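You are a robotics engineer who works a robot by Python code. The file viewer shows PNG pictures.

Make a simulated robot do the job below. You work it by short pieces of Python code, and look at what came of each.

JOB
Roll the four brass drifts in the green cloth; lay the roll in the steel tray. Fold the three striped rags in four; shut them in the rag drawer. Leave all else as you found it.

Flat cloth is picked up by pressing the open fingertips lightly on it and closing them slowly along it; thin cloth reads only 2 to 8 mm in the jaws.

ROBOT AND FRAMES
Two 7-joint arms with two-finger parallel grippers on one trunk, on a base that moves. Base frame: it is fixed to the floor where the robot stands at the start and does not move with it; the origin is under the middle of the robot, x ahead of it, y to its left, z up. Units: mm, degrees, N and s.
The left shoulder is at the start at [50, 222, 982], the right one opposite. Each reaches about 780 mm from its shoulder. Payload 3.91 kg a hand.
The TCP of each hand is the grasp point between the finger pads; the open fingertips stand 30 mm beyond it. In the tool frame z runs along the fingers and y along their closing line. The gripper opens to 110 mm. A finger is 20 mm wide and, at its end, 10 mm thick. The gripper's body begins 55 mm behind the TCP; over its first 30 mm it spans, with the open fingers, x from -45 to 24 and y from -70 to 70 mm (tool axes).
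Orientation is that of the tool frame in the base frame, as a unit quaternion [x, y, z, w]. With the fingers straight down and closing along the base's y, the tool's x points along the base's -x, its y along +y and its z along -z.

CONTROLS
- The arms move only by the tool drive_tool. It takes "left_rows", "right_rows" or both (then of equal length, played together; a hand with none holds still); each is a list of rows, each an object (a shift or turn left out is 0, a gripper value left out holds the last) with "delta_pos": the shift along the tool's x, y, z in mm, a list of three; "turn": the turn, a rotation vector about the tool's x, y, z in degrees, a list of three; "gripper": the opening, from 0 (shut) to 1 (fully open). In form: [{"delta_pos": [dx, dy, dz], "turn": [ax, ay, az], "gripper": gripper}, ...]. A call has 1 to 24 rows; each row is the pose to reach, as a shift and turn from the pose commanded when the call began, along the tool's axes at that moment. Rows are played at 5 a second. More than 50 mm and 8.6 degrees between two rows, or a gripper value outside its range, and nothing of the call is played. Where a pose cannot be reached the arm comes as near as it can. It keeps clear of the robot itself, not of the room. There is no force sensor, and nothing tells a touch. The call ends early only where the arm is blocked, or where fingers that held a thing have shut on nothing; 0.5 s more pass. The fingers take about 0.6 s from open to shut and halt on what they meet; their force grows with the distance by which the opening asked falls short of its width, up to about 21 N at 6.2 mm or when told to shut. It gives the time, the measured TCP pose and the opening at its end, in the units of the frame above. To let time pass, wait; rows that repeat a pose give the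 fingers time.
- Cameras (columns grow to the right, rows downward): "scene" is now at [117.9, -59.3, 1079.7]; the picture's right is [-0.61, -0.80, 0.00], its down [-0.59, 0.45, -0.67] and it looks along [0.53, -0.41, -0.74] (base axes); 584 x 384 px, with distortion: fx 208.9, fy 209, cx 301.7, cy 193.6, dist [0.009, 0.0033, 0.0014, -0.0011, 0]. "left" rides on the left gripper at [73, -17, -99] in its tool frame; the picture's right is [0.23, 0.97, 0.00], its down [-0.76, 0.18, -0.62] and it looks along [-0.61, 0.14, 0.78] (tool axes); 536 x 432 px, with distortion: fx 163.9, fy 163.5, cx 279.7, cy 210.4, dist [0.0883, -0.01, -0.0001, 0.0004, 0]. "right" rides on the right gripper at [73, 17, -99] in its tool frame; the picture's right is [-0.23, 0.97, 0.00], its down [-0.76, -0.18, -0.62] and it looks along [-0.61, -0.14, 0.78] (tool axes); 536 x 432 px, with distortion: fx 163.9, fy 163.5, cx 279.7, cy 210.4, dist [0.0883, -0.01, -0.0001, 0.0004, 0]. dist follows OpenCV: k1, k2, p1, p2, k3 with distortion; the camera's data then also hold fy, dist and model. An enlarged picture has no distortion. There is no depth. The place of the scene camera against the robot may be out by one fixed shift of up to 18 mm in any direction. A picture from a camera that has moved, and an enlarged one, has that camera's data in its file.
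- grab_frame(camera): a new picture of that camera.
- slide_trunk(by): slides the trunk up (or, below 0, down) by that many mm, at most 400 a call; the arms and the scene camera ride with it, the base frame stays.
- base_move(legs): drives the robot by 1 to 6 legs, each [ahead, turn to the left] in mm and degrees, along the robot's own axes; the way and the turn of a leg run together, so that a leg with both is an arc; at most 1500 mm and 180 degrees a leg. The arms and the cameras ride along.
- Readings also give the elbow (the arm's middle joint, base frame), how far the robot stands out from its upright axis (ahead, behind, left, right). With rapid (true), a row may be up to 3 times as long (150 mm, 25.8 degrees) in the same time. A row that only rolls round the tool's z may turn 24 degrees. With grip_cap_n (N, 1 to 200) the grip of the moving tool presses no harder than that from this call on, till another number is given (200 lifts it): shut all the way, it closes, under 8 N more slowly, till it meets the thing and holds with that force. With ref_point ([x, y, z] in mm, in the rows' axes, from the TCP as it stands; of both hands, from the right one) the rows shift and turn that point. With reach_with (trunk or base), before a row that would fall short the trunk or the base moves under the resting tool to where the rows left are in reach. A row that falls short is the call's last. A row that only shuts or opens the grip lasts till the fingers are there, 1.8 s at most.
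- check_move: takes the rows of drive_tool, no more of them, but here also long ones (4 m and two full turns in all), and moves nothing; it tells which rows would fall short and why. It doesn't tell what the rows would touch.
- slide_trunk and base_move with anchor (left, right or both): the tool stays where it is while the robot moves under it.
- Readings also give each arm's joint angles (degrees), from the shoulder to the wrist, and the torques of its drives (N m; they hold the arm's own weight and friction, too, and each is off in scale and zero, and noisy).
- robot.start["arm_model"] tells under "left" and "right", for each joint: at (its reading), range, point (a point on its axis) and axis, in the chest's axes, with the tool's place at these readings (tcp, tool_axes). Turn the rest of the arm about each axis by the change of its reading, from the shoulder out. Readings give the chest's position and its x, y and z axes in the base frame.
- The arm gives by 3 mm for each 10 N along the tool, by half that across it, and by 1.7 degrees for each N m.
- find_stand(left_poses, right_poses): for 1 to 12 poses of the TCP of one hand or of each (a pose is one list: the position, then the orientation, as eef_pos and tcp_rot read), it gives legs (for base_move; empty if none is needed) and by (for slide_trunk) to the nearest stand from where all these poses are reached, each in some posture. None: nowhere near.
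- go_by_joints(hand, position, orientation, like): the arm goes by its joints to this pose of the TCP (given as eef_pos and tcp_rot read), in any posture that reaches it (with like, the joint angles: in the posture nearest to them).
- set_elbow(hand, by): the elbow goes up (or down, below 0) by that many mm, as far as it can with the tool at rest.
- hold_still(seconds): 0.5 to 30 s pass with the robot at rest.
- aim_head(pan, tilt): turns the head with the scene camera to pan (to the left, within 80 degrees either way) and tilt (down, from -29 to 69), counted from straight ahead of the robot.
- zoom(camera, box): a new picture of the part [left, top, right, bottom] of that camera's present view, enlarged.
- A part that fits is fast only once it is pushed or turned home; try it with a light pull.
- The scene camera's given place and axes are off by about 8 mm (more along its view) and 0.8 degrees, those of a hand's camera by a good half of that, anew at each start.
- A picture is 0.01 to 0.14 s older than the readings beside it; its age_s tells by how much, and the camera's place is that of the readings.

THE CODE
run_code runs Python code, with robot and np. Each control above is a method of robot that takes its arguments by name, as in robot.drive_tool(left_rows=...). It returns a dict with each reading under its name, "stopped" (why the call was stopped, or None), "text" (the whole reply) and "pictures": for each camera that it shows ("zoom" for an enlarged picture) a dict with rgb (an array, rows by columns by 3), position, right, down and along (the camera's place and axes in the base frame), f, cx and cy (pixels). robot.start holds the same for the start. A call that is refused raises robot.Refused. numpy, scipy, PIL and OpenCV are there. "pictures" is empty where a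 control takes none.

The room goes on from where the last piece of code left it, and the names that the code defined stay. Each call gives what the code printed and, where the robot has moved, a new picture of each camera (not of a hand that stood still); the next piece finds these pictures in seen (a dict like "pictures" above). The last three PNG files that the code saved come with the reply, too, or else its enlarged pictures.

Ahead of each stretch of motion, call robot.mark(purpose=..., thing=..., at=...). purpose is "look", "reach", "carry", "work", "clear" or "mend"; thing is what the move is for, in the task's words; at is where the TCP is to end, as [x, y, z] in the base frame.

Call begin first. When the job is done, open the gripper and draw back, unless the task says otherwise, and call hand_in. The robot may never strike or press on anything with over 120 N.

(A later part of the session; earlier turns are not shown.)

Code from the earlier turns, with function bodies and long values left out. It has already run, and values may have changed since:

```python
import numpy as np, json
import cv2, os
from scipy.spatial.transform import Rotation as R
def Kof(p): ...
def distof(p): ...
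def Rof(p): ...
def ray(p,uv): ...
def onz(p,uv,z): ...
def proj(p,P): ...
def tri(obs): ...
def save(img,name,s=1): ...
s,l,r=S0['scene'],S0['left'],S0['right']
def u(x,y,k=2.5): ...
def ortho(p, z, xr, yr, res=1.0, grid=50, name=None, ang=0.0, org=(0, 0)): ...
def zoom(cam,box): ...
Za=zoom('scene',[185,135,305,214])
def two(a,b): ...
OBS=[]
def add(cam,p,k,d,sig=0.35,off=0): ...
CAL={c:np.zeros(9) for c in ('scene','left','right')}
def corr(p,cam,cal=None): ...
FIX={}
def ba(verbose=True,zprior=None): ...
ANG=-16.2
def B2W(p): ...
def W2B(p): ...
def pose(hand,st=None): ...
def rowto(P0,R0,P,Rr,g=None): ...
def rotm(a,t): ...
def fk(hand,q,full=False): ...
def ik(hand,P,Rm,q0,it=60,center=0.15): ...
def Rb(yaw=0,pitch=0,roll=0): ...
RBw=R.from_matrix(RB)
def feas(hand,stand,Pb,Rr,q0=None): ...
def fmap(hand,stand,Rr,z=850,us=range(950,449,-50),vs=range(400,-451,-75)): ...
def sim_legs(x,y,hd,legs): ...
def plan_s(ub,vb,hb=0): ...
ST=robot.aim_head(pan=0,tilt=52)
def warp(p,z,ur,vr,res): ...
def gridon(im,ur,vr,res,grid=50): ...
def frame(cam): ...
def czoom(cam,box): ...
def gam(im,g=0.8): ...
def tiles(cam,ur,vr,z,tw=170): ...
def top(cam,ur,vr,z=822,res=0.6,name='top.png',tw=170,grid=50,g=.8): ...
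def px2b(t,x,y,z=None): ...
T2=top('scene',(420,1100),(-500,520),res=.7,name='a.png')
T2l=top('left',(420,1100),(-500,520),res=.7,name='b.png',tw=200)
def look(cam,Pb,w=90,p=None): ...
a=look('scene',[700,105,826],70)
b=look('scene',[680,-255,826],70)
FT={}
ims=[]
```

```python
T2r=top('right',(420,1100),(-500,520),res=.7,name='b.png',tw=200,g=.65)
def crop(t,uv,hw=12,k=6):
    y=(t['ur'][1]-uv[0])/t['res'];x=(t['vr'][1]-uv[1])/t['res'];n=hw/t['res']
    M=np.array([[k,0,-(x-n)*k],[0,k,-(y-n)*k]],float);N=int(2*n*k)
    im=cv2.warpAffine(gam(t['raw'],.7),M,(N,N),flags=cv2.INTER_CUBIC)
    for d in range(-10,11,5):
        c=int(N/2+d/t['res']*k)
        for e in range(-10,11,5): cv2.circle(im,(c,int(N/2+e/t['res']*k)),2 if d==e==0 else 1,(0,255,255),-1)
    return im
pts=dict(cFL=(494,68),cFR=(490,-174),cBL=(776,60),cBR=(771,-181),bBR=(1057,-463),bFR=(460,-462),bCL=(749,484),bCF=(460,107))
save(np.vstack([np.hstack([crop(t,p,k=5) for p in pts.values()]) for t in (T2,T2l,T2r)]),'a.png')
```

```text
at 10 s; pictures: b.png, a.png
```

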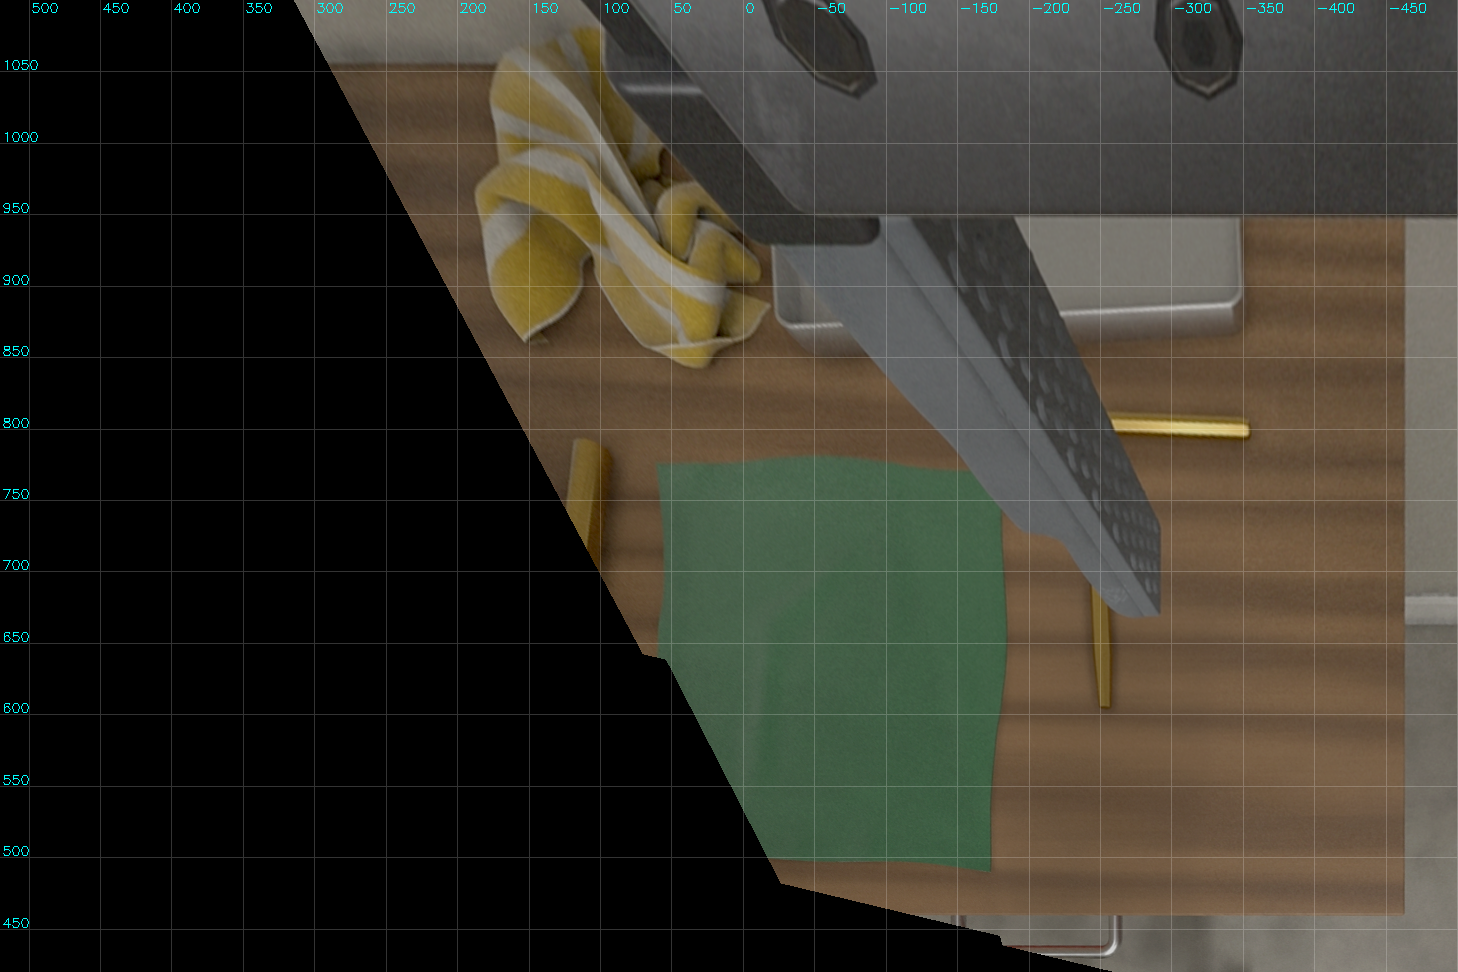

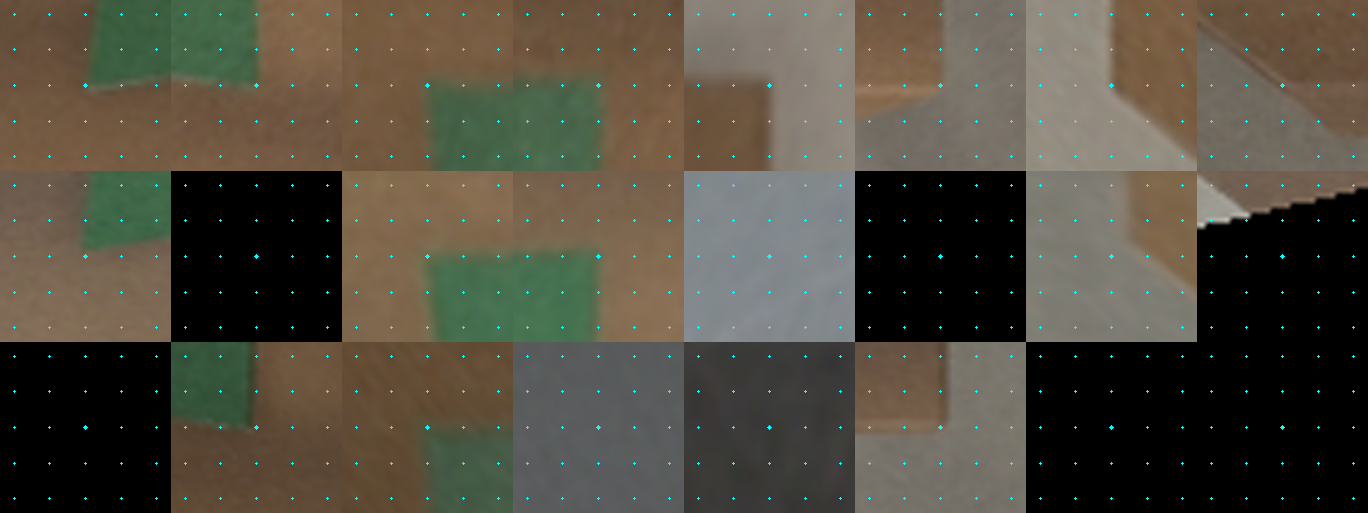

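```python
def corr(p,cam,cal=None):
    c=CAL[cam] if cal is None else cal
    p=p.get('raw',p)
    q=dict(p);Rm=Rof(p);Rn=R.from_rotvec(np.radians(c[:3])).as_matrix()@Rm
    q['position']=np.array(p['position'])+Rm.T@c[3:6]+c[6:9]
    q['right'],q['down'],q['along']=Rn;q['raw']=p
    return q
def addb(cam,p,d,z=822,sig=.35):
    # p: corrected picture, d: name -> bench (u,v) as read in a map at height z
    for n,uv in d.items(): OBS.append((cam,p['raw'],proj(p,B2W([uv[0],uv[1],z]))[0],n,sig))
addb('scene',frame('scene'),dict(cFL=(493.6,67.6),cFR=(490,-174.4),cBL=(776.3,60),cBR=(772.3,-181.7),bBR=(1058.1,-463.2),bFR=(459.6,-462.5),bCL=(748.5,484),bCF=(460.2,106.6)),sig=.25)
addb('left',frame('left'),dict(cFL=(494.8,68.6),cBL=(775.8,60.3),cBR=(772,-181),bCL=(751.3,481.8)),sig=.25)
addb('right',frame('right'),dict(cFR=(489.8,-173.6),cBL=(775.6,60.5),bFR=(460,-463)),sig=.25)
OBS[:]=[o for o in OBS if not (o[3]=='bCF' and (o[1] is s or o[1] is l)) and o[3] not in('At',)]
pk={('left',-1):((271,103),(273,266)),('left',1):((300,131),(230,261)),('right',-1):((219,125),(292,256)),('right',1):((259,105),(259,266))}
for k,(q,P,Rr) in FT.items():
    for x,uv in zip((9.8,-9.8),pk[k]):
        n='t%s%d%d'%(k[0],k[1],x);FIX[n]=P+Rr.apply([x,k[1]*55.4,29.6]);OBS.append((k[0],q,np.array(uv,float),n,.9))
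cal,h,LM=ba();
```

```text
scene [-0.67, 0.14, 0.2, 3.33, 3.44, -15.88, -2.22, 4.33, -6.77]
left [-0.41, 0.03, 0.33, 0.59, 0.22, 3.3, 0.0, 0.0, 0.0]
right [-0.52, 0.26, -0.01, 1.55, 0.81, 4.54, 0.0, 0.0, 0.0]
h 817.5 +- 0.7 rms 0.79
Ah [881.3 213.8 831. ] [2.  1.5 1.3]
Bt [642.3 -69.6 828.6] [1.9 0.6 2.5]
Ch [ 667.9 -562.4  826.9] [1.2 1.3 1.3]
Ct [ 714.9 -420.2  825.8] [1.  0.9 1. ]
Dh [ 658.7 -449.8  824.5] [1.  0.9 1.2]
Dt [ 511.5 -413.5  825.3] [0.7 0.7 1. ]
bBL [1157.5  171.   817.5] [3.1 1.5 0.8]
bBR [ 892.5 -740.6  817.5] [1.4 1.7 0.7]
bCF [475.6 -25.1 817.6] [0.6 0.5 0.7]
bCL [859.4 257.4 817.4] [1.1 1.1 0.7]
bFR [ 316.5 -571.6  817.5] [0.5 0.6 0.7]
cBL [ 764.2 -158.   820.2] [0.8 0.6 0.7]
cBR [ 693.3 -388.4  819.3] [0.7 0.6 0.9]
cFL [496.6 -72.6 820.4] [0.5 0.4 0.7]
cFR [ 425.3 -302.6  820.4] [0.4 0.4 0.5]
dBL [466.6 -66.2 678.3] [0.6 0.6 1.1]
dBR [ 347.8 -477.2  673.2] [0.8 1.  2.1]
lBL [ 424.3 -208.8  739.7] [0.5 0.4 0.8]
lBR [ 388.  -333.   739.6] [0.6 0.5 1.2]
lTL [ 425.2 -208.9  768.8] [0.6 0.5 0.9]
lTR [ 388.7 -334.1  768.9] [0.6 0.5 1.1]
bad left bCF [-2.3  2.8]
at 10 s; pictures: none, as the robot has not moved
```

```python
OLD={c:CAL[c].copy() for c in CAL}
def recal(t,cam,uvz,z):
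    raw=t['p'].get('raw')
    p_old=t['p']; uv=proj(p_old,B2W(uvz))
    return uv
pl_old=corr(robot.grab_frame(camera='left')['pictures']['left'],'left')
CAL.update(cal);H=818.0
pl_new=corr(pl_old,'left')
DR={}
for n,(a,b,zc) in dict(A=((789,459),(827,308),826),B=((787,97.5),(634.5,113),826),C=((802.5,-206),(796,-359),824),D=((755.5,-249.5),(603.5,-255),824)).items():
    uv=proj(pl_old,B2W([[*a,826.5],[*b,826.5]]));P=W2B(onz(pl_new,uv,zc));d=P[0]-P[1]
    DR[n]=(P.mean(0),np.degrees(np.arctan2(d[1],d[0])));print(n,DR[n],np.linalg.norm(d))
def bpose(hand,st=None):
    P,Rr=pose(hand,st);return W2B(P),RBw.inv()*Rr
CMD={}
def sync(hand=None):
    for h_ in ([hand] if hand else ['left','right']):
        P,Rr=bpose(h_);CMD[h_]=[P,Rr,CMD[h_][2] if h_ in CMD else 110.]
sync()
def W(p=None,r=None,g=None,v=200,t=None,w=40,stop=False): return dict(p=p,r=r,g=g,v=v,t=t,w=w,stop=stop)
def traj(hand,wps,smooth=.3):
    """rows (P,R,g) at 5 Hz; corners rounded except at stops"""
    P,Rr,g=CMD[hand];out=[];groups=[[]]
    for w_ in wps:
        groups[-1].append(w_)
        if w_['stop']: groups.append([])
    for grp in groups:
        if not grp: continue
        T=[0];Ps=[np.array(P,float)];Qs=[Rr.as_quat()];Gs=[g]
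        for w_ in grp:
            Pn=np.array(P if w_['p'] is None else w_['p'],float);Rn=Rr if w_['r'] is None else w_['r'];gn=g if w_['g'] is None else w_['g']
            dt=max(np.linalg.norm(Pn-P)/min(w_['v'],240),np.degrees((Rr.inv()*Rn).magnitude())/min(w_['w'],41),w_['t'] or 0,.02)
            qn=Rn.as_quat();qn=qn*np.sign(qn@Qs[-1] or 1)
            T.append(T[-1]+dt);Ps.append(Pn);Qs.append(qn);Gs.append(gn);P,Rr,g=Pn,Rn,gn
        sm=smooth if (len(grp)>1 or np.linalg.norm(Ps[-1]-Ps[0])>15) else 0
        n=max(1,int(np.ceil((T[-1]+sm)/.2-1e-6)));T=np.array(T)*((n*.2-sm)/T[-1])
        from scipy.spatial.transform import Slerp
        sl=Slerp(T,R.from_quat(Qs));Ps=np.array(Ps)
        for k in range(1,n+1):
            tt=np.clip(k*.2-np.linspace(0,sm,13),0,T[-1])
            if k==n: tt[:]=T[-1]
            out.append((np.array([np.interp(tt,T,Ps[:,i]).mean() for i in range(3)]),sl(tt).mean(),float(np.interp(tt,T,Gs).mean())))
    return out
def mkrows(hand,tr,always=False):
    P0,R0,g0=CMD[hand];rows=[];gp=g0
    for P,Rr,g in tr:
        rows.append(rowto(P0,R0,P,Rr,g/110. if (abs(g-gp)>1e-6) else None));gp=g
    return rows
LOG=[]
def report(st=None):
    st=st or ST
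    for h_ in ('left','right'):
        P,Rr=bpose(h_,st);c=CMD[h_]
        print(h_[0],'at',P,'err',P-c[0],'%.1fdeg'%np.degrees((c[1].inv()*Rr).magnitude()),'grip',st[h_+'_gripper_width'],'q',np.round(st[h_+'_joint angles']).astype(int).tolist())
    print('chest',W2B(st['chest position']),'clock',st['clock'],'stopped',st['stopped'])
def play(trs,check=True,dry=False,quiet=False,**kw):
    global ST
    n=max(len(t) for t in trs.values())
    trs={h_:t+[t[-1]]*(n-len(t)) for h_,t in trs.items()}
    nc=int(np.ceil(n/24));cuts=np.linspace(0,n,nc+1).round().astype(int)
    if dry:
        idx=np.unique(np.linspace(0,n-1,min(n,24)).round().astype(int))
        c=robot.check_move(**{h_+'_rows':mkrows(h_,[t[i] for i in idx]) for h_,t in trs.items()});print(n,'rows:',c['text']);return c
    for a,b in zip(cuts[:-1],cuts[1:]):
        rows={h_+'_rows':mkrows(h_,t[a:b]) for h_,t in trs.items()}
        if check:
            c=robot.check_move(**rows)
            if 'fall short' in c['text']: print('CHECK',c['text']);raise RuntimeError('would fall short')
        ST=robot.drive_tool(**rows,**kw);LOG.append({k:v for k,v in ST.items() if k!='pictures'})
        for h_,t in trs.items(): CMD[h_]=list(t[b-1])
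        if ST['stopped'] or 'short' in ST['text']:
            print(ST['text']);report();raise RuntimeError('stopped')
    if not quiet: report()
    return ST
def go(left=None,right=None,smooth=.3,**kw):
    trs={}
    if left: trs['left']=traj('left',left,smooth)
    if right: trs['right']=traj('right',right,smooth)
    return play(trs,**kw)
def tip(p,r,e=30):
    """TCP for fingertip centre at p"""
    return np.array(p,float)-r.apply([0,0,e])
def mark(purpose,thing,p): robot.mark(purpose=purpose,thing=thing,at=[round(float(x),1) for x in B2W(p)])
report()
cB,yB=DR['B'];rB=Rb(yB)
c=go(left=[W(tip([cB[0],cB[1],H+90],rB),rB,40),W(tip([cB[0],cB[1],H+35],rB),v=120)],dry=True)
print(c.keys())
```

```text
A (array([808.8, 383.3, 826. ]), np.float64(104.23305301315487)) 155.21536971280992
B (array([712.4, 105.7, 826. ]), np.float64(-5.650590830654733)) 152.68581005059366
C (array([ 802.1, -281. ,  824. ]), np.float64(87.66989671139092)) 153.09440297165258
D (array([ 682.3, -251. ,  824. ]), np.float64(2.1674953712841227)) 152.0791314153623
l at [ 683.7  -87.  1182.2] err [0. 0. 0.] 0.0deg grip 110.0 q [112, -1, -92, 62, 111, -98, 65]
r at [ 545.8 -431.7 1133.4] err [0. 0. 0.] 0.0deg grip 110.0 q [7, 107, 4, 116, 110, -93, 26]
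chest [ 221.   -33.2 1212.2] clock 10.0 stopped None
12 rows: every row is in reach
dict_keys(['stopped', 'text', 'every row is in reach', 'pictures'])
at 10 s; pictures: scene
```

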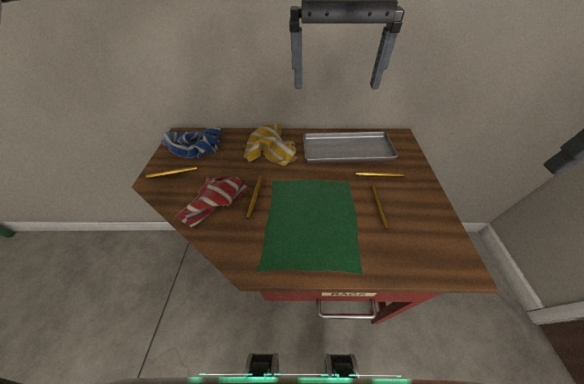

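```python
mark('reach','brass drift (thick, beside the cloth)',tip([cB[0],cB[1],H+4],rB))
go(left=[W(tip([cB[0],cB[1],H+90],rB),rB,40),W(tip([cB[0],cB[1],H+30],rB),v=120)])
t1=top('left',(600,820),(20,200),z=826,res=.3,name=None,tw=200,grid=20)
t2=top('scene',(600,820),(20,200),z=826,res=.3,name=None,tw=100,grid=20)
save(np.hstack([t1['im'],t2['im']]),'a.png')
```

```text
l at [712.4 105.6 877.8] err [ 0.1 -0.1 -0.2] 0.3deg grip 41.0 q [84, 28, -108, 81, 88, -68, 49]
r at [ 545.8 -431.8 1133.4] err [ 0.  -0.1  0. ] 0.0deg grip 110.0 q [7, 107, 4, 116, 110, -93, 26]
chest [ 221.1  -33.2 1211.7] clock 12.7 stopped None
at 13 s; pictures: scene, left, a.png
```

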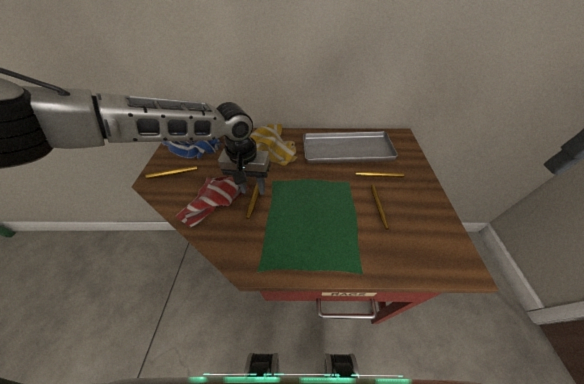

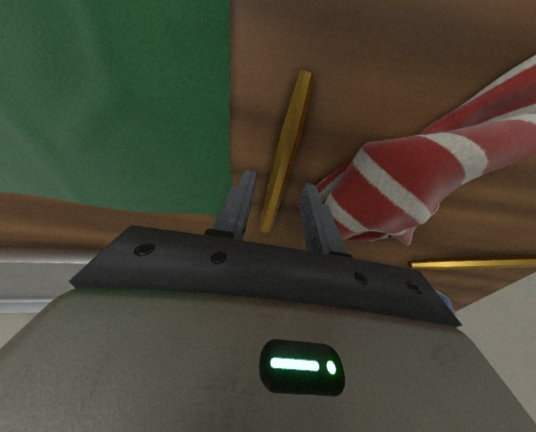

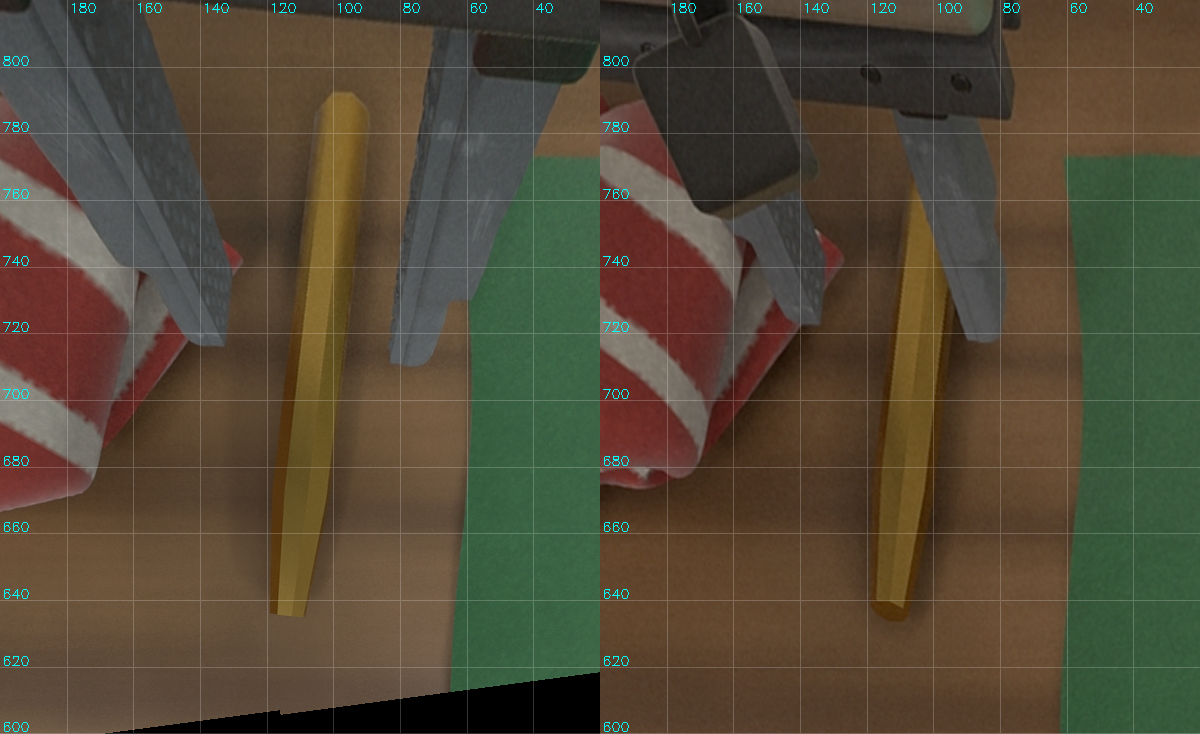

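```python
go(left=[W(tip([cB[0],cB[1],H+4],rB),v=80,stop=True),W(g=0,t=.2)],grip_cap_n=200)
VC=-59.;rL=Rb(-91.3);rR=Rb(88.7)
pB=tip([671,VC,H+6.5],rL)
mark('carry','brass drift onto the green cloth',pB)
go(left=[W(tip([cB[0],cB[1],H+65],rB),Rb(yB-8),v=150),W(pB+[0,0,45],rL),W(pB+[0,0,10],v=120),W(pB,v=30)])
print(ST['left_joint torques'])
save(gam(two(look('scene',[671,VC,826],110),look('scene',[671,VC,826],60))),'a.png')
```

```text
l at [712.3 106.3 851.4] err [-0.   0.6 -0.6] 0.3deg grip 16.8 q [82, 26, -111, 78, 88, -65, 48]
r at [ 545.8 -431.8 1133.4] err [ 0.  -0.1  0. ] 0.2deg grip 110.0 q [7, 107, 4, 116, 110, -93, 26]
chest [ 221.   -33.2 1212.1] clock 14.3 stopped None
l at [670.9 -59.  854.2] err [-0.1  0.  -0.3] 0.3deg grip 16.8 q [80, 3, -110, 71, 87, -68, -20]
r at [ 545.9 -431.7 1133.4] err [ 0.1 -0.1  0. ] 0.0deg grip 110.0 q [7, 107, 4, 116, 110, -93, 26]
chest [ 221.1  -33.2 1211.8] clock 18.2 stopped None
[14.47, -0.8, 6.36, -0.19, 0.03, -0.07, -0.06]
at 18 s; pictures: scene, left, a.png
```

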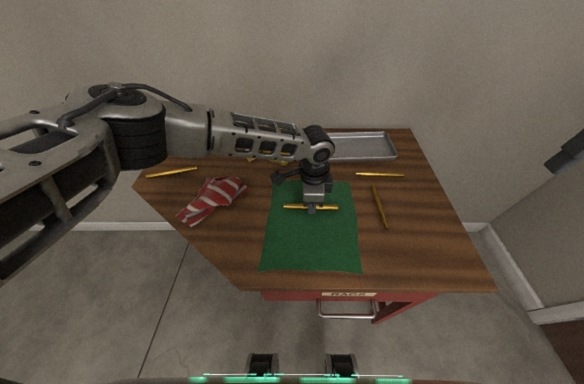

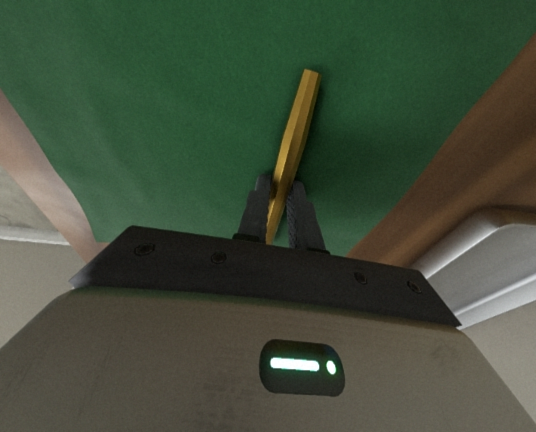

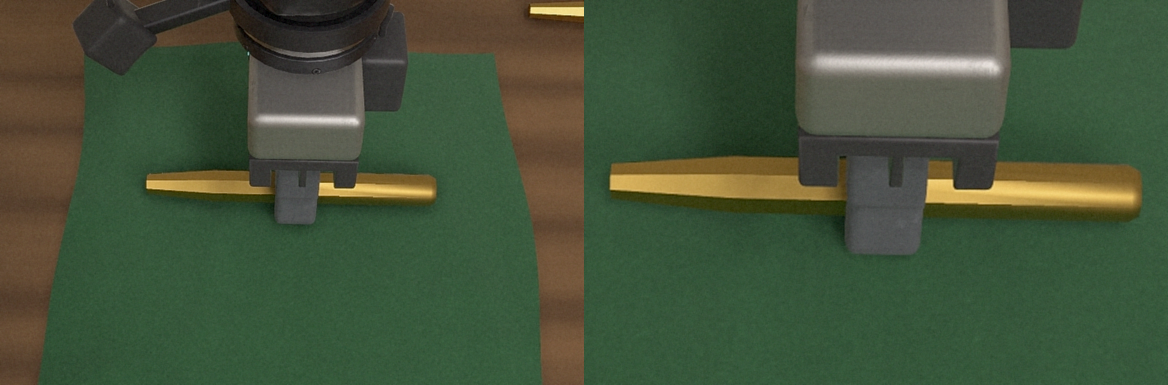

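```python
def tx(r,a): return r*R.from_euler('x',a,degrees=True)
def ty(r,a): return r*R.from_euler('y',a,degrees=True)
cA,yA=DR['A'];cC,yC=DR['C']
rA=tx(Rb(yA-180),-8);rC=Rb(yC)
pA=tip([cA[0],cA[1],H+8],rA,25.5);pC=tip([cC[0],cC[1],H+4],rC)
mark('clear','brass drift on the cloth',pB+[0,0,40])
go(left=[W(g=32,t=.2)],quiet=True)
mark('reach','brass drifts (far left and far right)',pA)
go(left=[W(pB+[0,0,60],v=150),W(tip([700,100,H+100],rL)),W(pA+[-15,-50,90],rA),W(pA+[-3,0,28],v=140)],
   right=[W(pC+[-10,0,75],rC,32),W(pC+[0,0,28],v=120)])
t1=top('left',(750,870),(290,480),z=826,res=.3,name=None,tw=200,grid=20)
t2=top('right',(750,870),(-380,-190),z=824,res=.3,name=None,tw=200,grid=20,g=.65)
t3=top('scene',(610,730),(-250,130),z=828.5,res=.3,name=None,tw=100,grid=20)
a=np.hstack([t1['im'],t2['im']]);n=min(a.shape[1],t3['im'].shape[1])
save(np.vstack([a[:,:n],t3['im'][:,:n]]),'a.png')
```

```text
CHECK right hand would fall short: row 10, 11, 12, 13, 14, 15, 16, 17 (row 10: joint 1, 2 at its end (1 is at the shoulder); short by 4.0 mm and 1.0 degrees; another posture of the arm reaches the last pose; with reach_with the robot looks for a place from which the rows are in reach)
Traceback (most recent call last):
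  File "code21", line 10, in <module>
    go(left=[W(pB+[0,0,60],v=150),W(tip([700,100,H+100],rL)),W(pA+[-15,-50,90],rA),W(pA+[-3,0,28],v=140)],
    ~~^^^^^^^^^^^^^^^^^^^^^^^^^^^^^^^^^^^^^^^^^^^^^^^^^^^^^^^^^^^^^^^^^^^^^^^^^^^^^^^^^^^^^^^^^^^^^^^^^^^^
  File "code18", line 80, in go
    return play(trs,**kw)
  File "code18", line 69, in play
    if 'fall short' in c['text']: print('CHECK',c['text']);raise RuntimeError('would fall short')
                                                           ^^^^^^^^^^^^^^^^^^^^^^^^^^^^^^^^^^^^^^
RuntimeError: would fall short
at 19 s; pictures: scene, left
```

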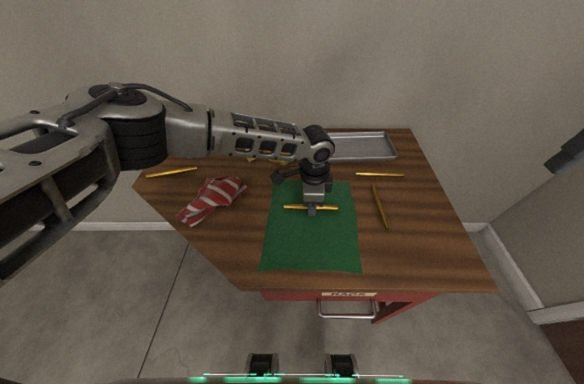

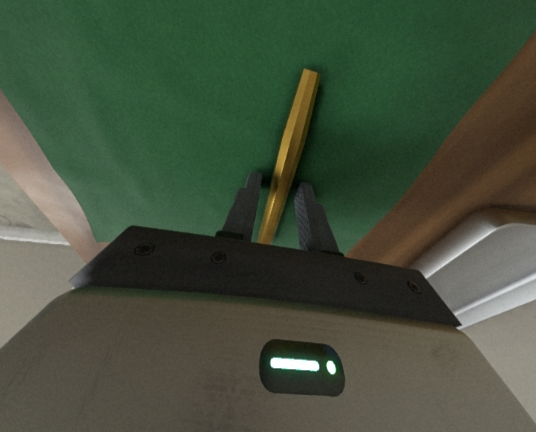

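```python
mark('reach','brass drift (thick, far left)',pA)
go(left=[W(pB+[0,0,60],v=150),W(tip([700,100,H+100],rL)),W(pA+[-15,-50,90],rA),W(pA+[-3,0,28],v=140)])
t1=top('left',(750,870),(290,480),z=826,res=.3,name=None,tw=200,grid=20)
t3=top('scene',(610,730),(-160,40),z=828.5,res=.3,name=None,tw=100,grid=20)
save(np.hstack([t1['im'],t3['im']]),'a.png')
def stand():
    c=W2B(ST['chest position']);return (c[0],c[1],c[2],ST['robot x, y, heading'][2]-ANG)
print(feas('right',stand(),pC+[-10,0,75],rC,[84,28,-108,81,88,-68,-30]))
```

```text
l at [802.1 382.6 878.9] err [-0.2  0.1 -0.4] 0.1deg grip 32.0 q [79, 41, -102, 44, 96, -62, -72]
r at [ 545.9 -431.6 1133.4] err [0.1 0.  0. ] 0.0deg grip 110.0 q [7, 107, 4, 116, 110, -93, 26]
chest [ 221.   -33.2 1212.1] clock 22.5 stopped None
(array([ 81.3,  31.7, -93.5,  58.8,  87.8, -79.3, -60.1]), np.float64(0.0060924686783617125), 35.68399642511534)
at 23 s; pictures: scene, left, a.png
```

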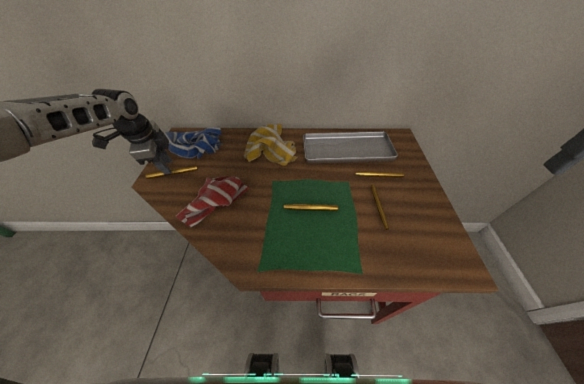

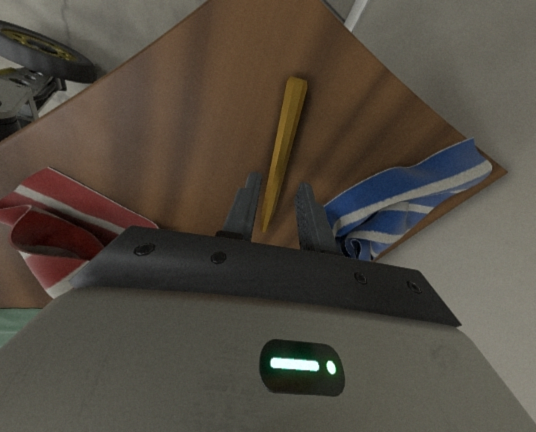

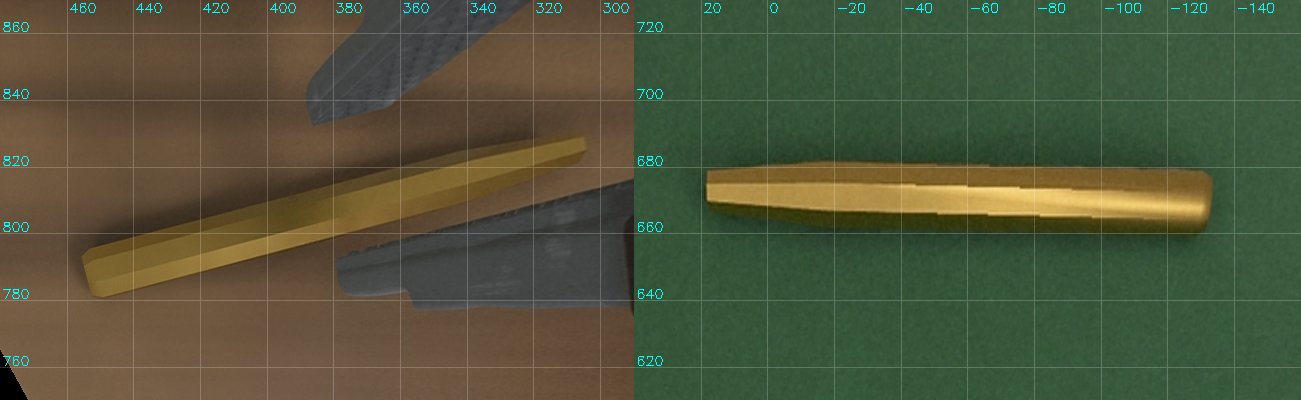

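```python
pA=tip([808,381.5,H+7.5],rA,26)
go(left=[W(pA,v=80,stop=True),W(g=0,t=.2)])
wA=ST['left_gripper_width']
uA=671-8.4-14-wA/2;print(uA)
pA2=tip([uA,VC+.5,H+2+7.5+.5],rL,26)
mark('carry','brass drift onto the green cloth',pA2)
go(left=[W(pA+[-15,-15,85],v=160),W(tip([690,130,H+95],rL),rL),W(pA2+[0,5,45]),W(pA2+[0,0,16],v=120),W(pA2,v=35)])
t3=top('left',(610,730),(-160,40),z=828,res=.25,name='a.png',tw=200,grid=20,g=.6)
```

```text
l at [804.1 381.  852.2] err [-0.4  0.4  1. ] 0.2deg grip 15.2 q [75, 38, -101, 38, 96, -60, -74]
r at [ 545.5 -431.8 1133.4] err [-0.3 -0.2  0. ] 0.0deg grip 110.0 q [7, 107, 4, 116, 110, -93, 26]
chest [ 220.7  -33.4 1212.1] clock 24.1 stopped None
641.0
l at [641.8 -58.6 853.7] err [ 0.8 -0.1 -0.3] 0.0deg grip 14.8 q [80, 5, -109, 80, 83, -68, -14]
r at [ 545.9 -431.7 1133.4] err [ 0.1 -0.1  0. ] 0.0deg grip 110.0 q [7, 107, 5, 116, 110, -93, 26]
chest [ 221.1  -33.2 1211. ] clock 28.5 stopped None
at 29 s; pictures: scene, left, a.png
```

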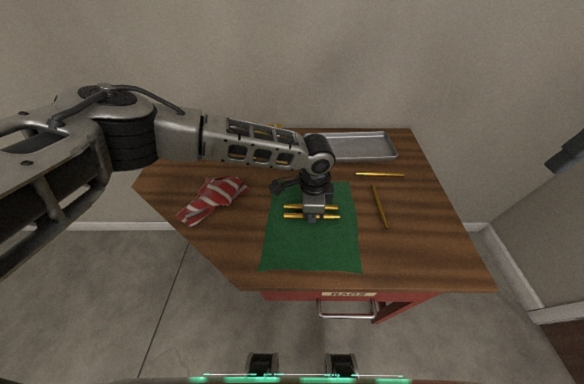

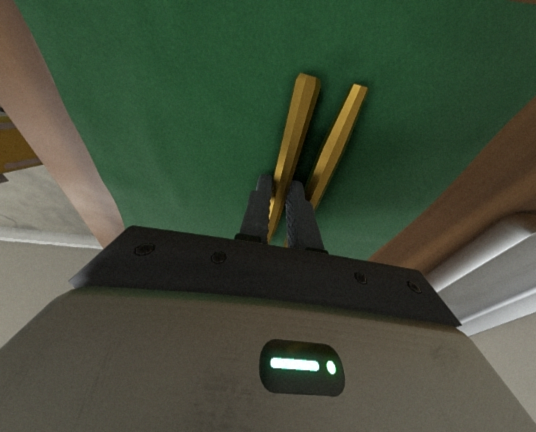

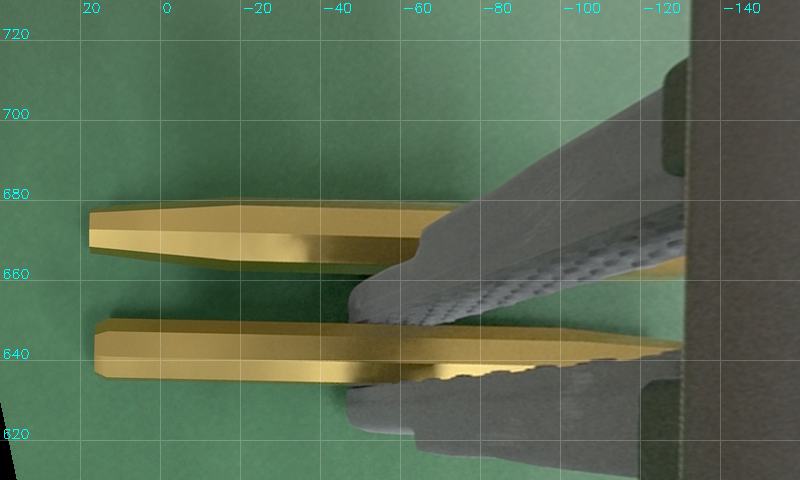

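```python
mark('clear','brass drift on the cloth',tip([660,130,H+110],rL))
pA2=pA2+[-1.7,0,-.3]
go(left=[W(pA2,t=.2,stop=True),W(g=19.5,t=.4,stop=True),W(pA2+[0,0,30],v=70),W(tip([660,130,H+110],rL),g=30)])
def byjoints(hand,p,r,like=None):
    global ST
    kw={} if like is None else dict(like=[float(x) for x in like])
    ST=robot.go_by_joints(hand=hand,position=[float(x) for x in B2W(p)],orientation=[float(x) for x in (RBw*r).as_quat()],**kw)
    sync(hand);report()
mark('reach','brass drift (thin, far right)',pC)
byjoints('right',pC+[-10,0,80],rC,[81.3,31.7,-93.5,58.8,87.8,-79.3,-60.1])
go(right=[W(pC+[0,0,26],rC,g=32,v=100)])
t2=top('right',(750,870),(-380,-190),z=824,res=.25,name=None,tw=200,grid=20,g=.6)
t3=top('scene',(600,720),(-160,40),z=828,res=.25,name=None,tw=100,grid=20)
save(np.hstack([t3['im'],t2['im']]),'a.png')
```

```text
l at [659.7 130.2 957.9] err [-0.3  0.2 -0.1] 0.3deg grip 28.9 q [93, 40, -107, 102, 89, -75, -30]
r at [ 545.8 -431.8 1133.4] err [ 0.  -0.1  0. ] 0.1deg grip 110.0 q [7, 106, 4, 116, 110, -93, 26]
chest [ 221.1  -33.2 1215. ] clock 31.5 stopped None
l at [659.8 130.  957.9] err [-0.2 -0.  -0.1] 0.1deg grip 28.9 q [95, 40, -108, 102, 90, -74, -29]
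r at [ 792.4 -280.9  932.4] err [0. 0. 0.] 0.0deg grip 110.0 q [79, 32, -88, 59, 84, -82, -60]
chest [ 221.   -33.3 1212.4] clock 34.6 stopped None
l at [659.9 130.2 957.8] err [-0.1  0.2 -0.2] 0.1deg grip 28.9 q [95, 40, -108, 102, 90, -74, -29]
r at [ 802.1 -280.9  877.5] err [ 0.   0.2 -0.5] 0.2deg grip 32.0 q [74, 26, -88, 48, 82, -77, -65]
chest [ 221.1  -33.1 1212.4] clock 35.9 stopped None
at 36 s; pictures: scene, right, left, a.png
```

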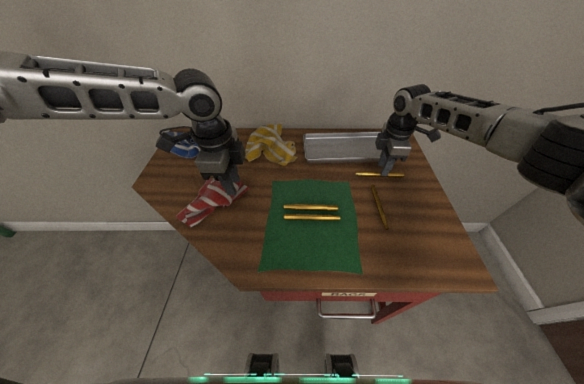

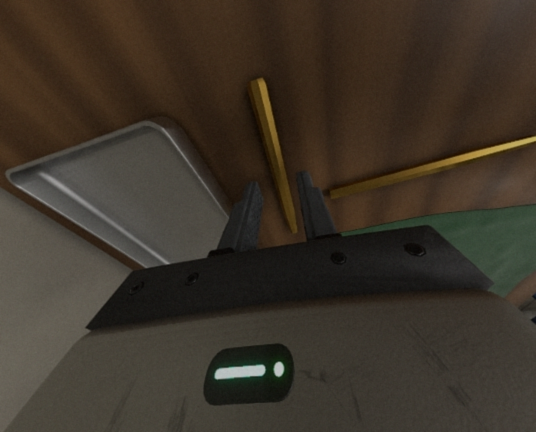

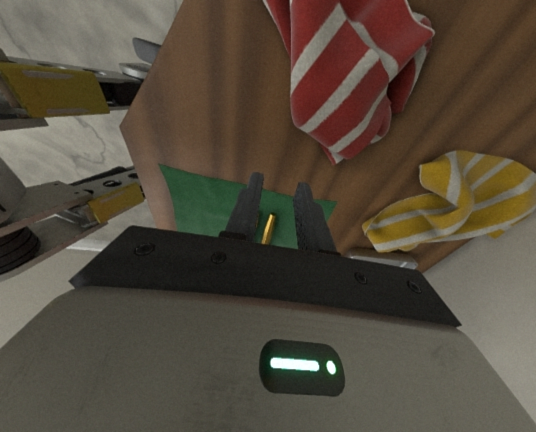

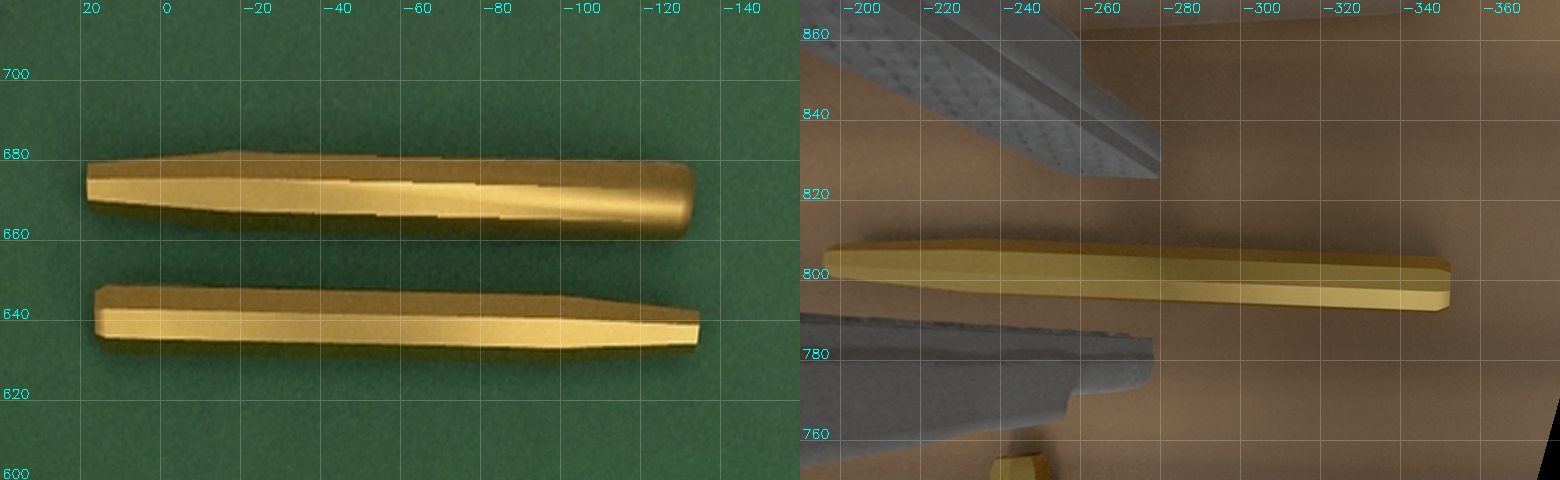

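```python
def drawtips(im,q,hand,k=1,col=(255,0,0)):
    P,Rr=pose(hand);w=ST[hand+'_gripper_width']/2
    for sy in (-1,1):
        pts=[P+Rr.apply([x,sy*y,30]) for x,y in ((-10,w),(10,w),(10,w+10),(-10,w+10))]
        c=(proj(q,pts)+.5)*k-.5;cv2.polylines(im,[np.round(c).astype(np.int32)],True,col,1)
    return im
q=look('scene',[802,-281,835],70);im=cv2.resize(gam(q['rgb']),None,fx=2,fy=2,interpolation=cv2.INTER_CUBIC)
save(drawtips(im,q,'right',2),'a.png')
t3=top('scene',(590,900),(-400,-150),z=824,res=.4,name=None,tw=100,grid=20)
t2=top('right',(590,900),(-400,-150),z=824,res=.4,name=None,tw=200,grid=20,g=.6)
save(np.hstack([t3['im'],t2['im']]),'b.png')
print(t2['p']['position'],t2['T'][0]['position'],W2B(t2['p']['position']))
```

```text
[ 652.9 -553.7  973.5] [ 652.9 -553.7  973.5] [ 781.5 -349.6  973.5]
at 36 s; pictures: a.png, b.png
```

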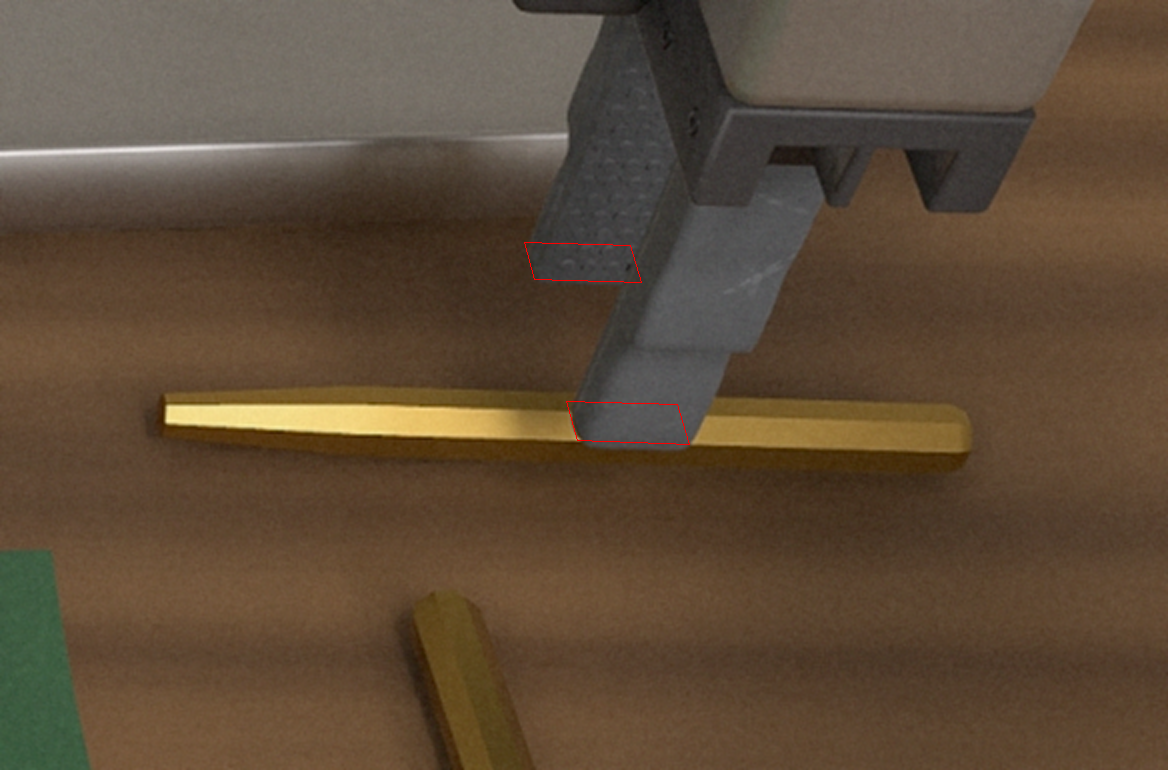

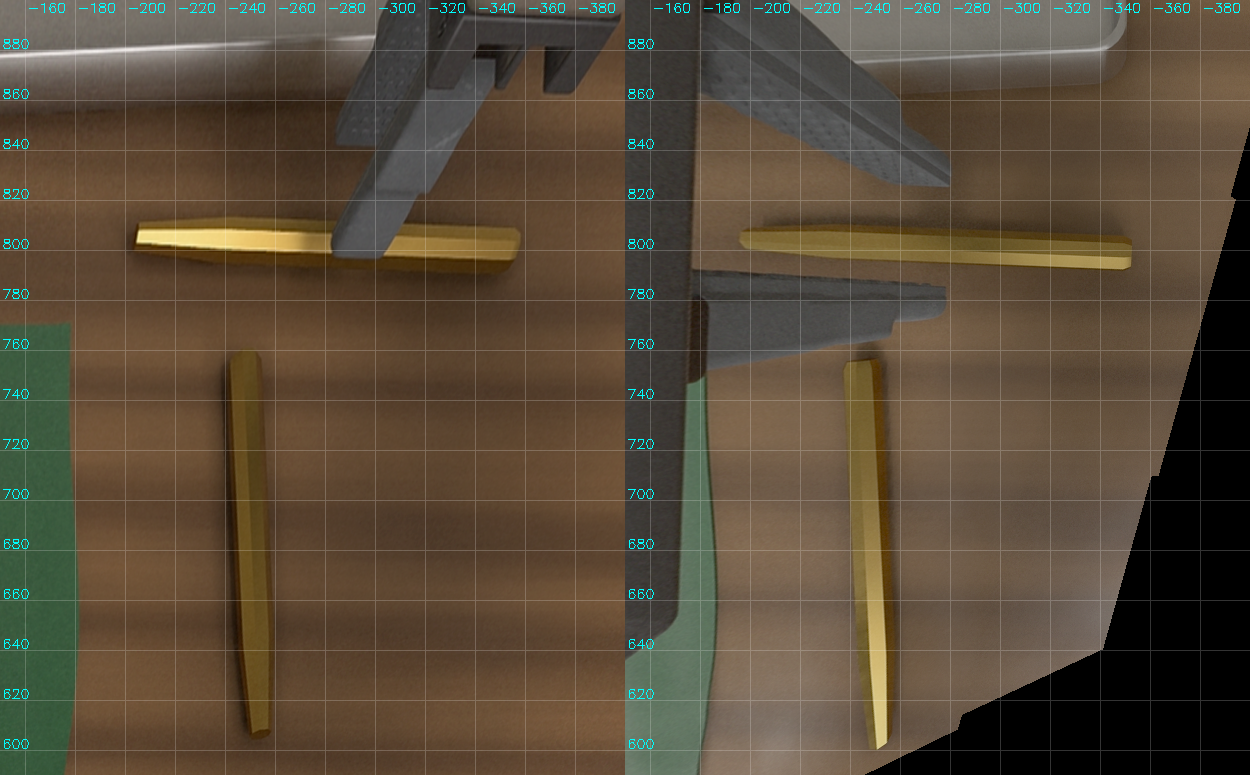

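```python
def cropq(q,Pb,hw,k):
    c=proj(q,B2W(Pb))[0];M=np.array([[k,0,-(c[0]-hw)*k],[0,k,-(c[1]-hw)*k]],float)
    return cv2.warpAffine(gam(q['rgb'],.55),M,(int(2*hw*k),int(2*hw*k)),flags=cv2.INTER_CUBIC)
ims=[cropq(look('scene',[606,-254,824],60),[606,-254,824],40,5),
     cropq(look('right',[757,-246,824],70),[757,-246,824],80,2.5),
     cropq(look('left',[640,16,828],70),[640,16,828],66.7,3),
     cropq(corr(a if isinstance(a,dict) else Za,'scene') if False else corr(Za,'scene'),[637,113,826],25,8)]
save(np.hstack([i[:400,:400] for i in ims]),'a.png')
```

```text
at 36 s; pictures: a.png
```

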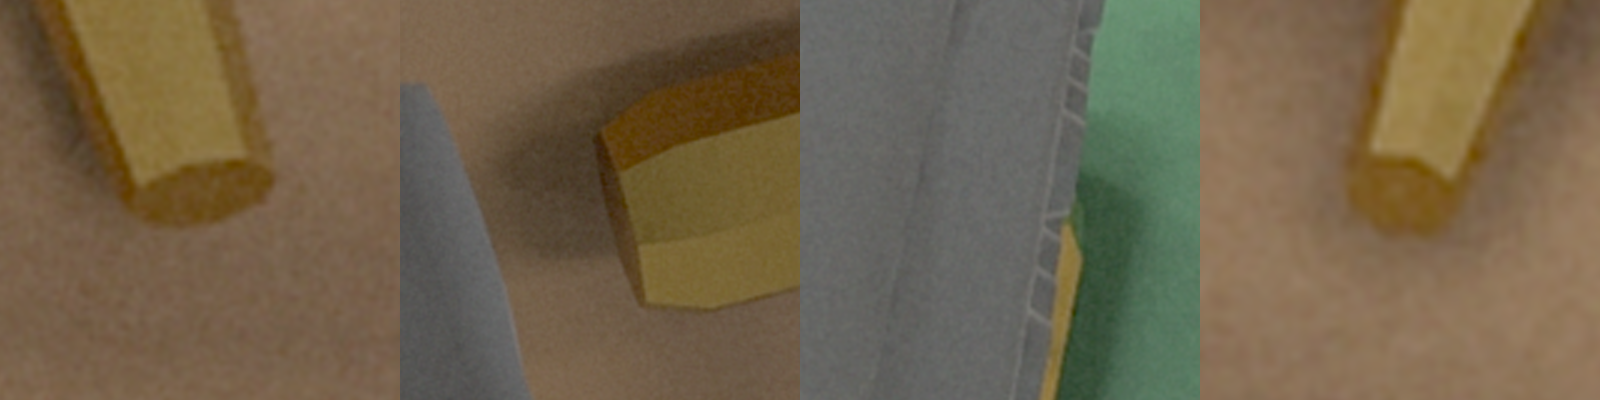

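```python
pC=tip([801.8,-279.5,H+3.5],rC)
go(right=[W(pC,v=70,stop=True),W(g=0,t=.2)],grip_cap_n=200)
pC2=tip([654.5,VC+1,H+22],rR)
mark('carry','brass drift onto the green cloth',pC2)
go(right=[W(pC+[-5,5,45],v=140),W(pC2+[5,-10,35],rR),W(pC2+[0,0,10],v=100),W(pC2,v=40)])
t2=top('right',(610,700),(-160,40),z=829,res=.2,name=None,tw=150,grid=10,g=.55)
save(t2['im'],'a.png')
```

```text
l at [659.9 130.1 957.9] err [-0.1  0.1 -0.1] 0.1deg grip 28.9 q [95, 40, -108, 102, 90, -74, -29]
r at [ 801.6 -279.5  851.2] err [-0.2  0.  -0.3] 0.1deg grip 13.3 q [71, 24, -88, 44, 82, -74, -67]
chest [ 221.1  -33.2 1212.4] clock 37.5 stopped None
l at [660.  130.1 957.7] err [ 0.   0.1 -0.3] 0.1deg grip 28.9 q [95, 40, -108, 102, 90, -74, -29]
r at [654.8 -57.5 870.2] err [0.3 0.5 0.2] 0.4deg grip 13.7 q [72, 16, -96, 85, 74, -78, -17]
chest [ 221.1  -33.2 1212.4] clock 40.2 stopped None
at 40 s; pictures: scene, right, a.png
```

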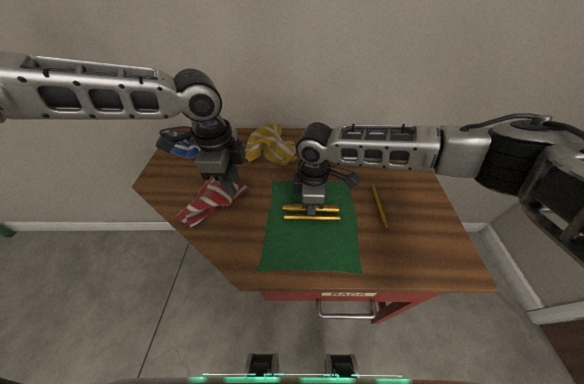

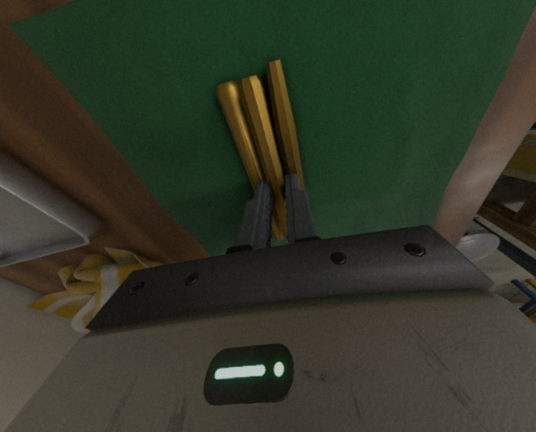

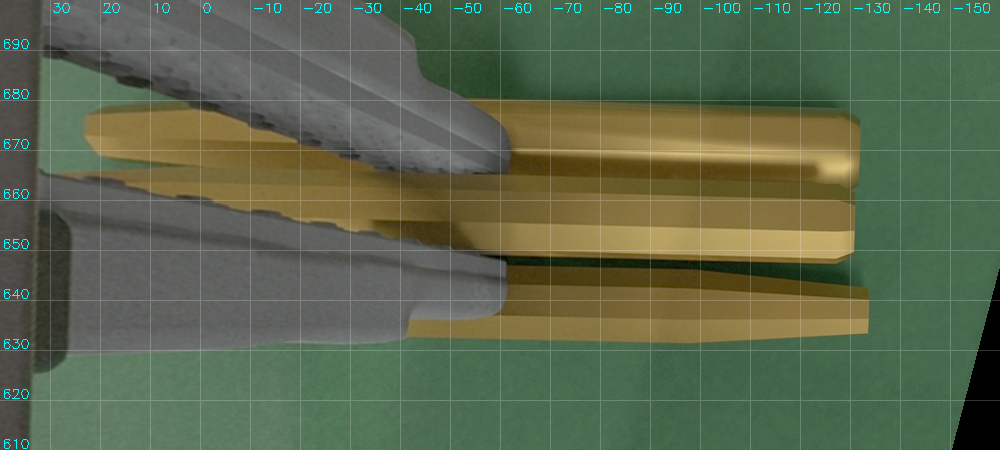

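```python
pC2=tip([654.3,VC+1,H+19.5],rR)
go(right=[W(pC2,t=.2,stop=True),W(g=22,t=.6)],quiet=True)
cD,yD=DR['D'];rD=Rb(yD);pD=tip([cD[0],cD[1]+.5,H+3.5],rD)
mark('reach','brass drift (thin, right of the cloth)',pD)
go(right=[W(pC2+[0,0,25],v=100),W(pD+[0,15,55],rD,g=32),W(pD+[0,0,26],v=100)])
t2=top('right',(590,780),(-300,-200),z=824,res=.3,name=None,tw=200,grid=20,g=.6)
t3=top('scene',(590,780),(-200,80),z=828,res=.3,name=None,tw=100,grid=20)
save(np.hstack([t3['im'],t2['im']]),'a.png')
```

```text
l at [659.9 130.1 957.8] err [-0.1  0.1 -0.2] 0.1deg grip 28.9 q [95, 40, -108, 102, 90, -74, -29]
r at [ 681.9 -250.5  877.2] err [-0.4 -0.  -0.3] 0.2deg grip 32.4 q [69, 44, -88, 92, 74, -78, 47]
chest [ 221.   -33.2 1213. ] clock 44.8 stopped None
at 45 s; pictures: scene, right, a.png
```

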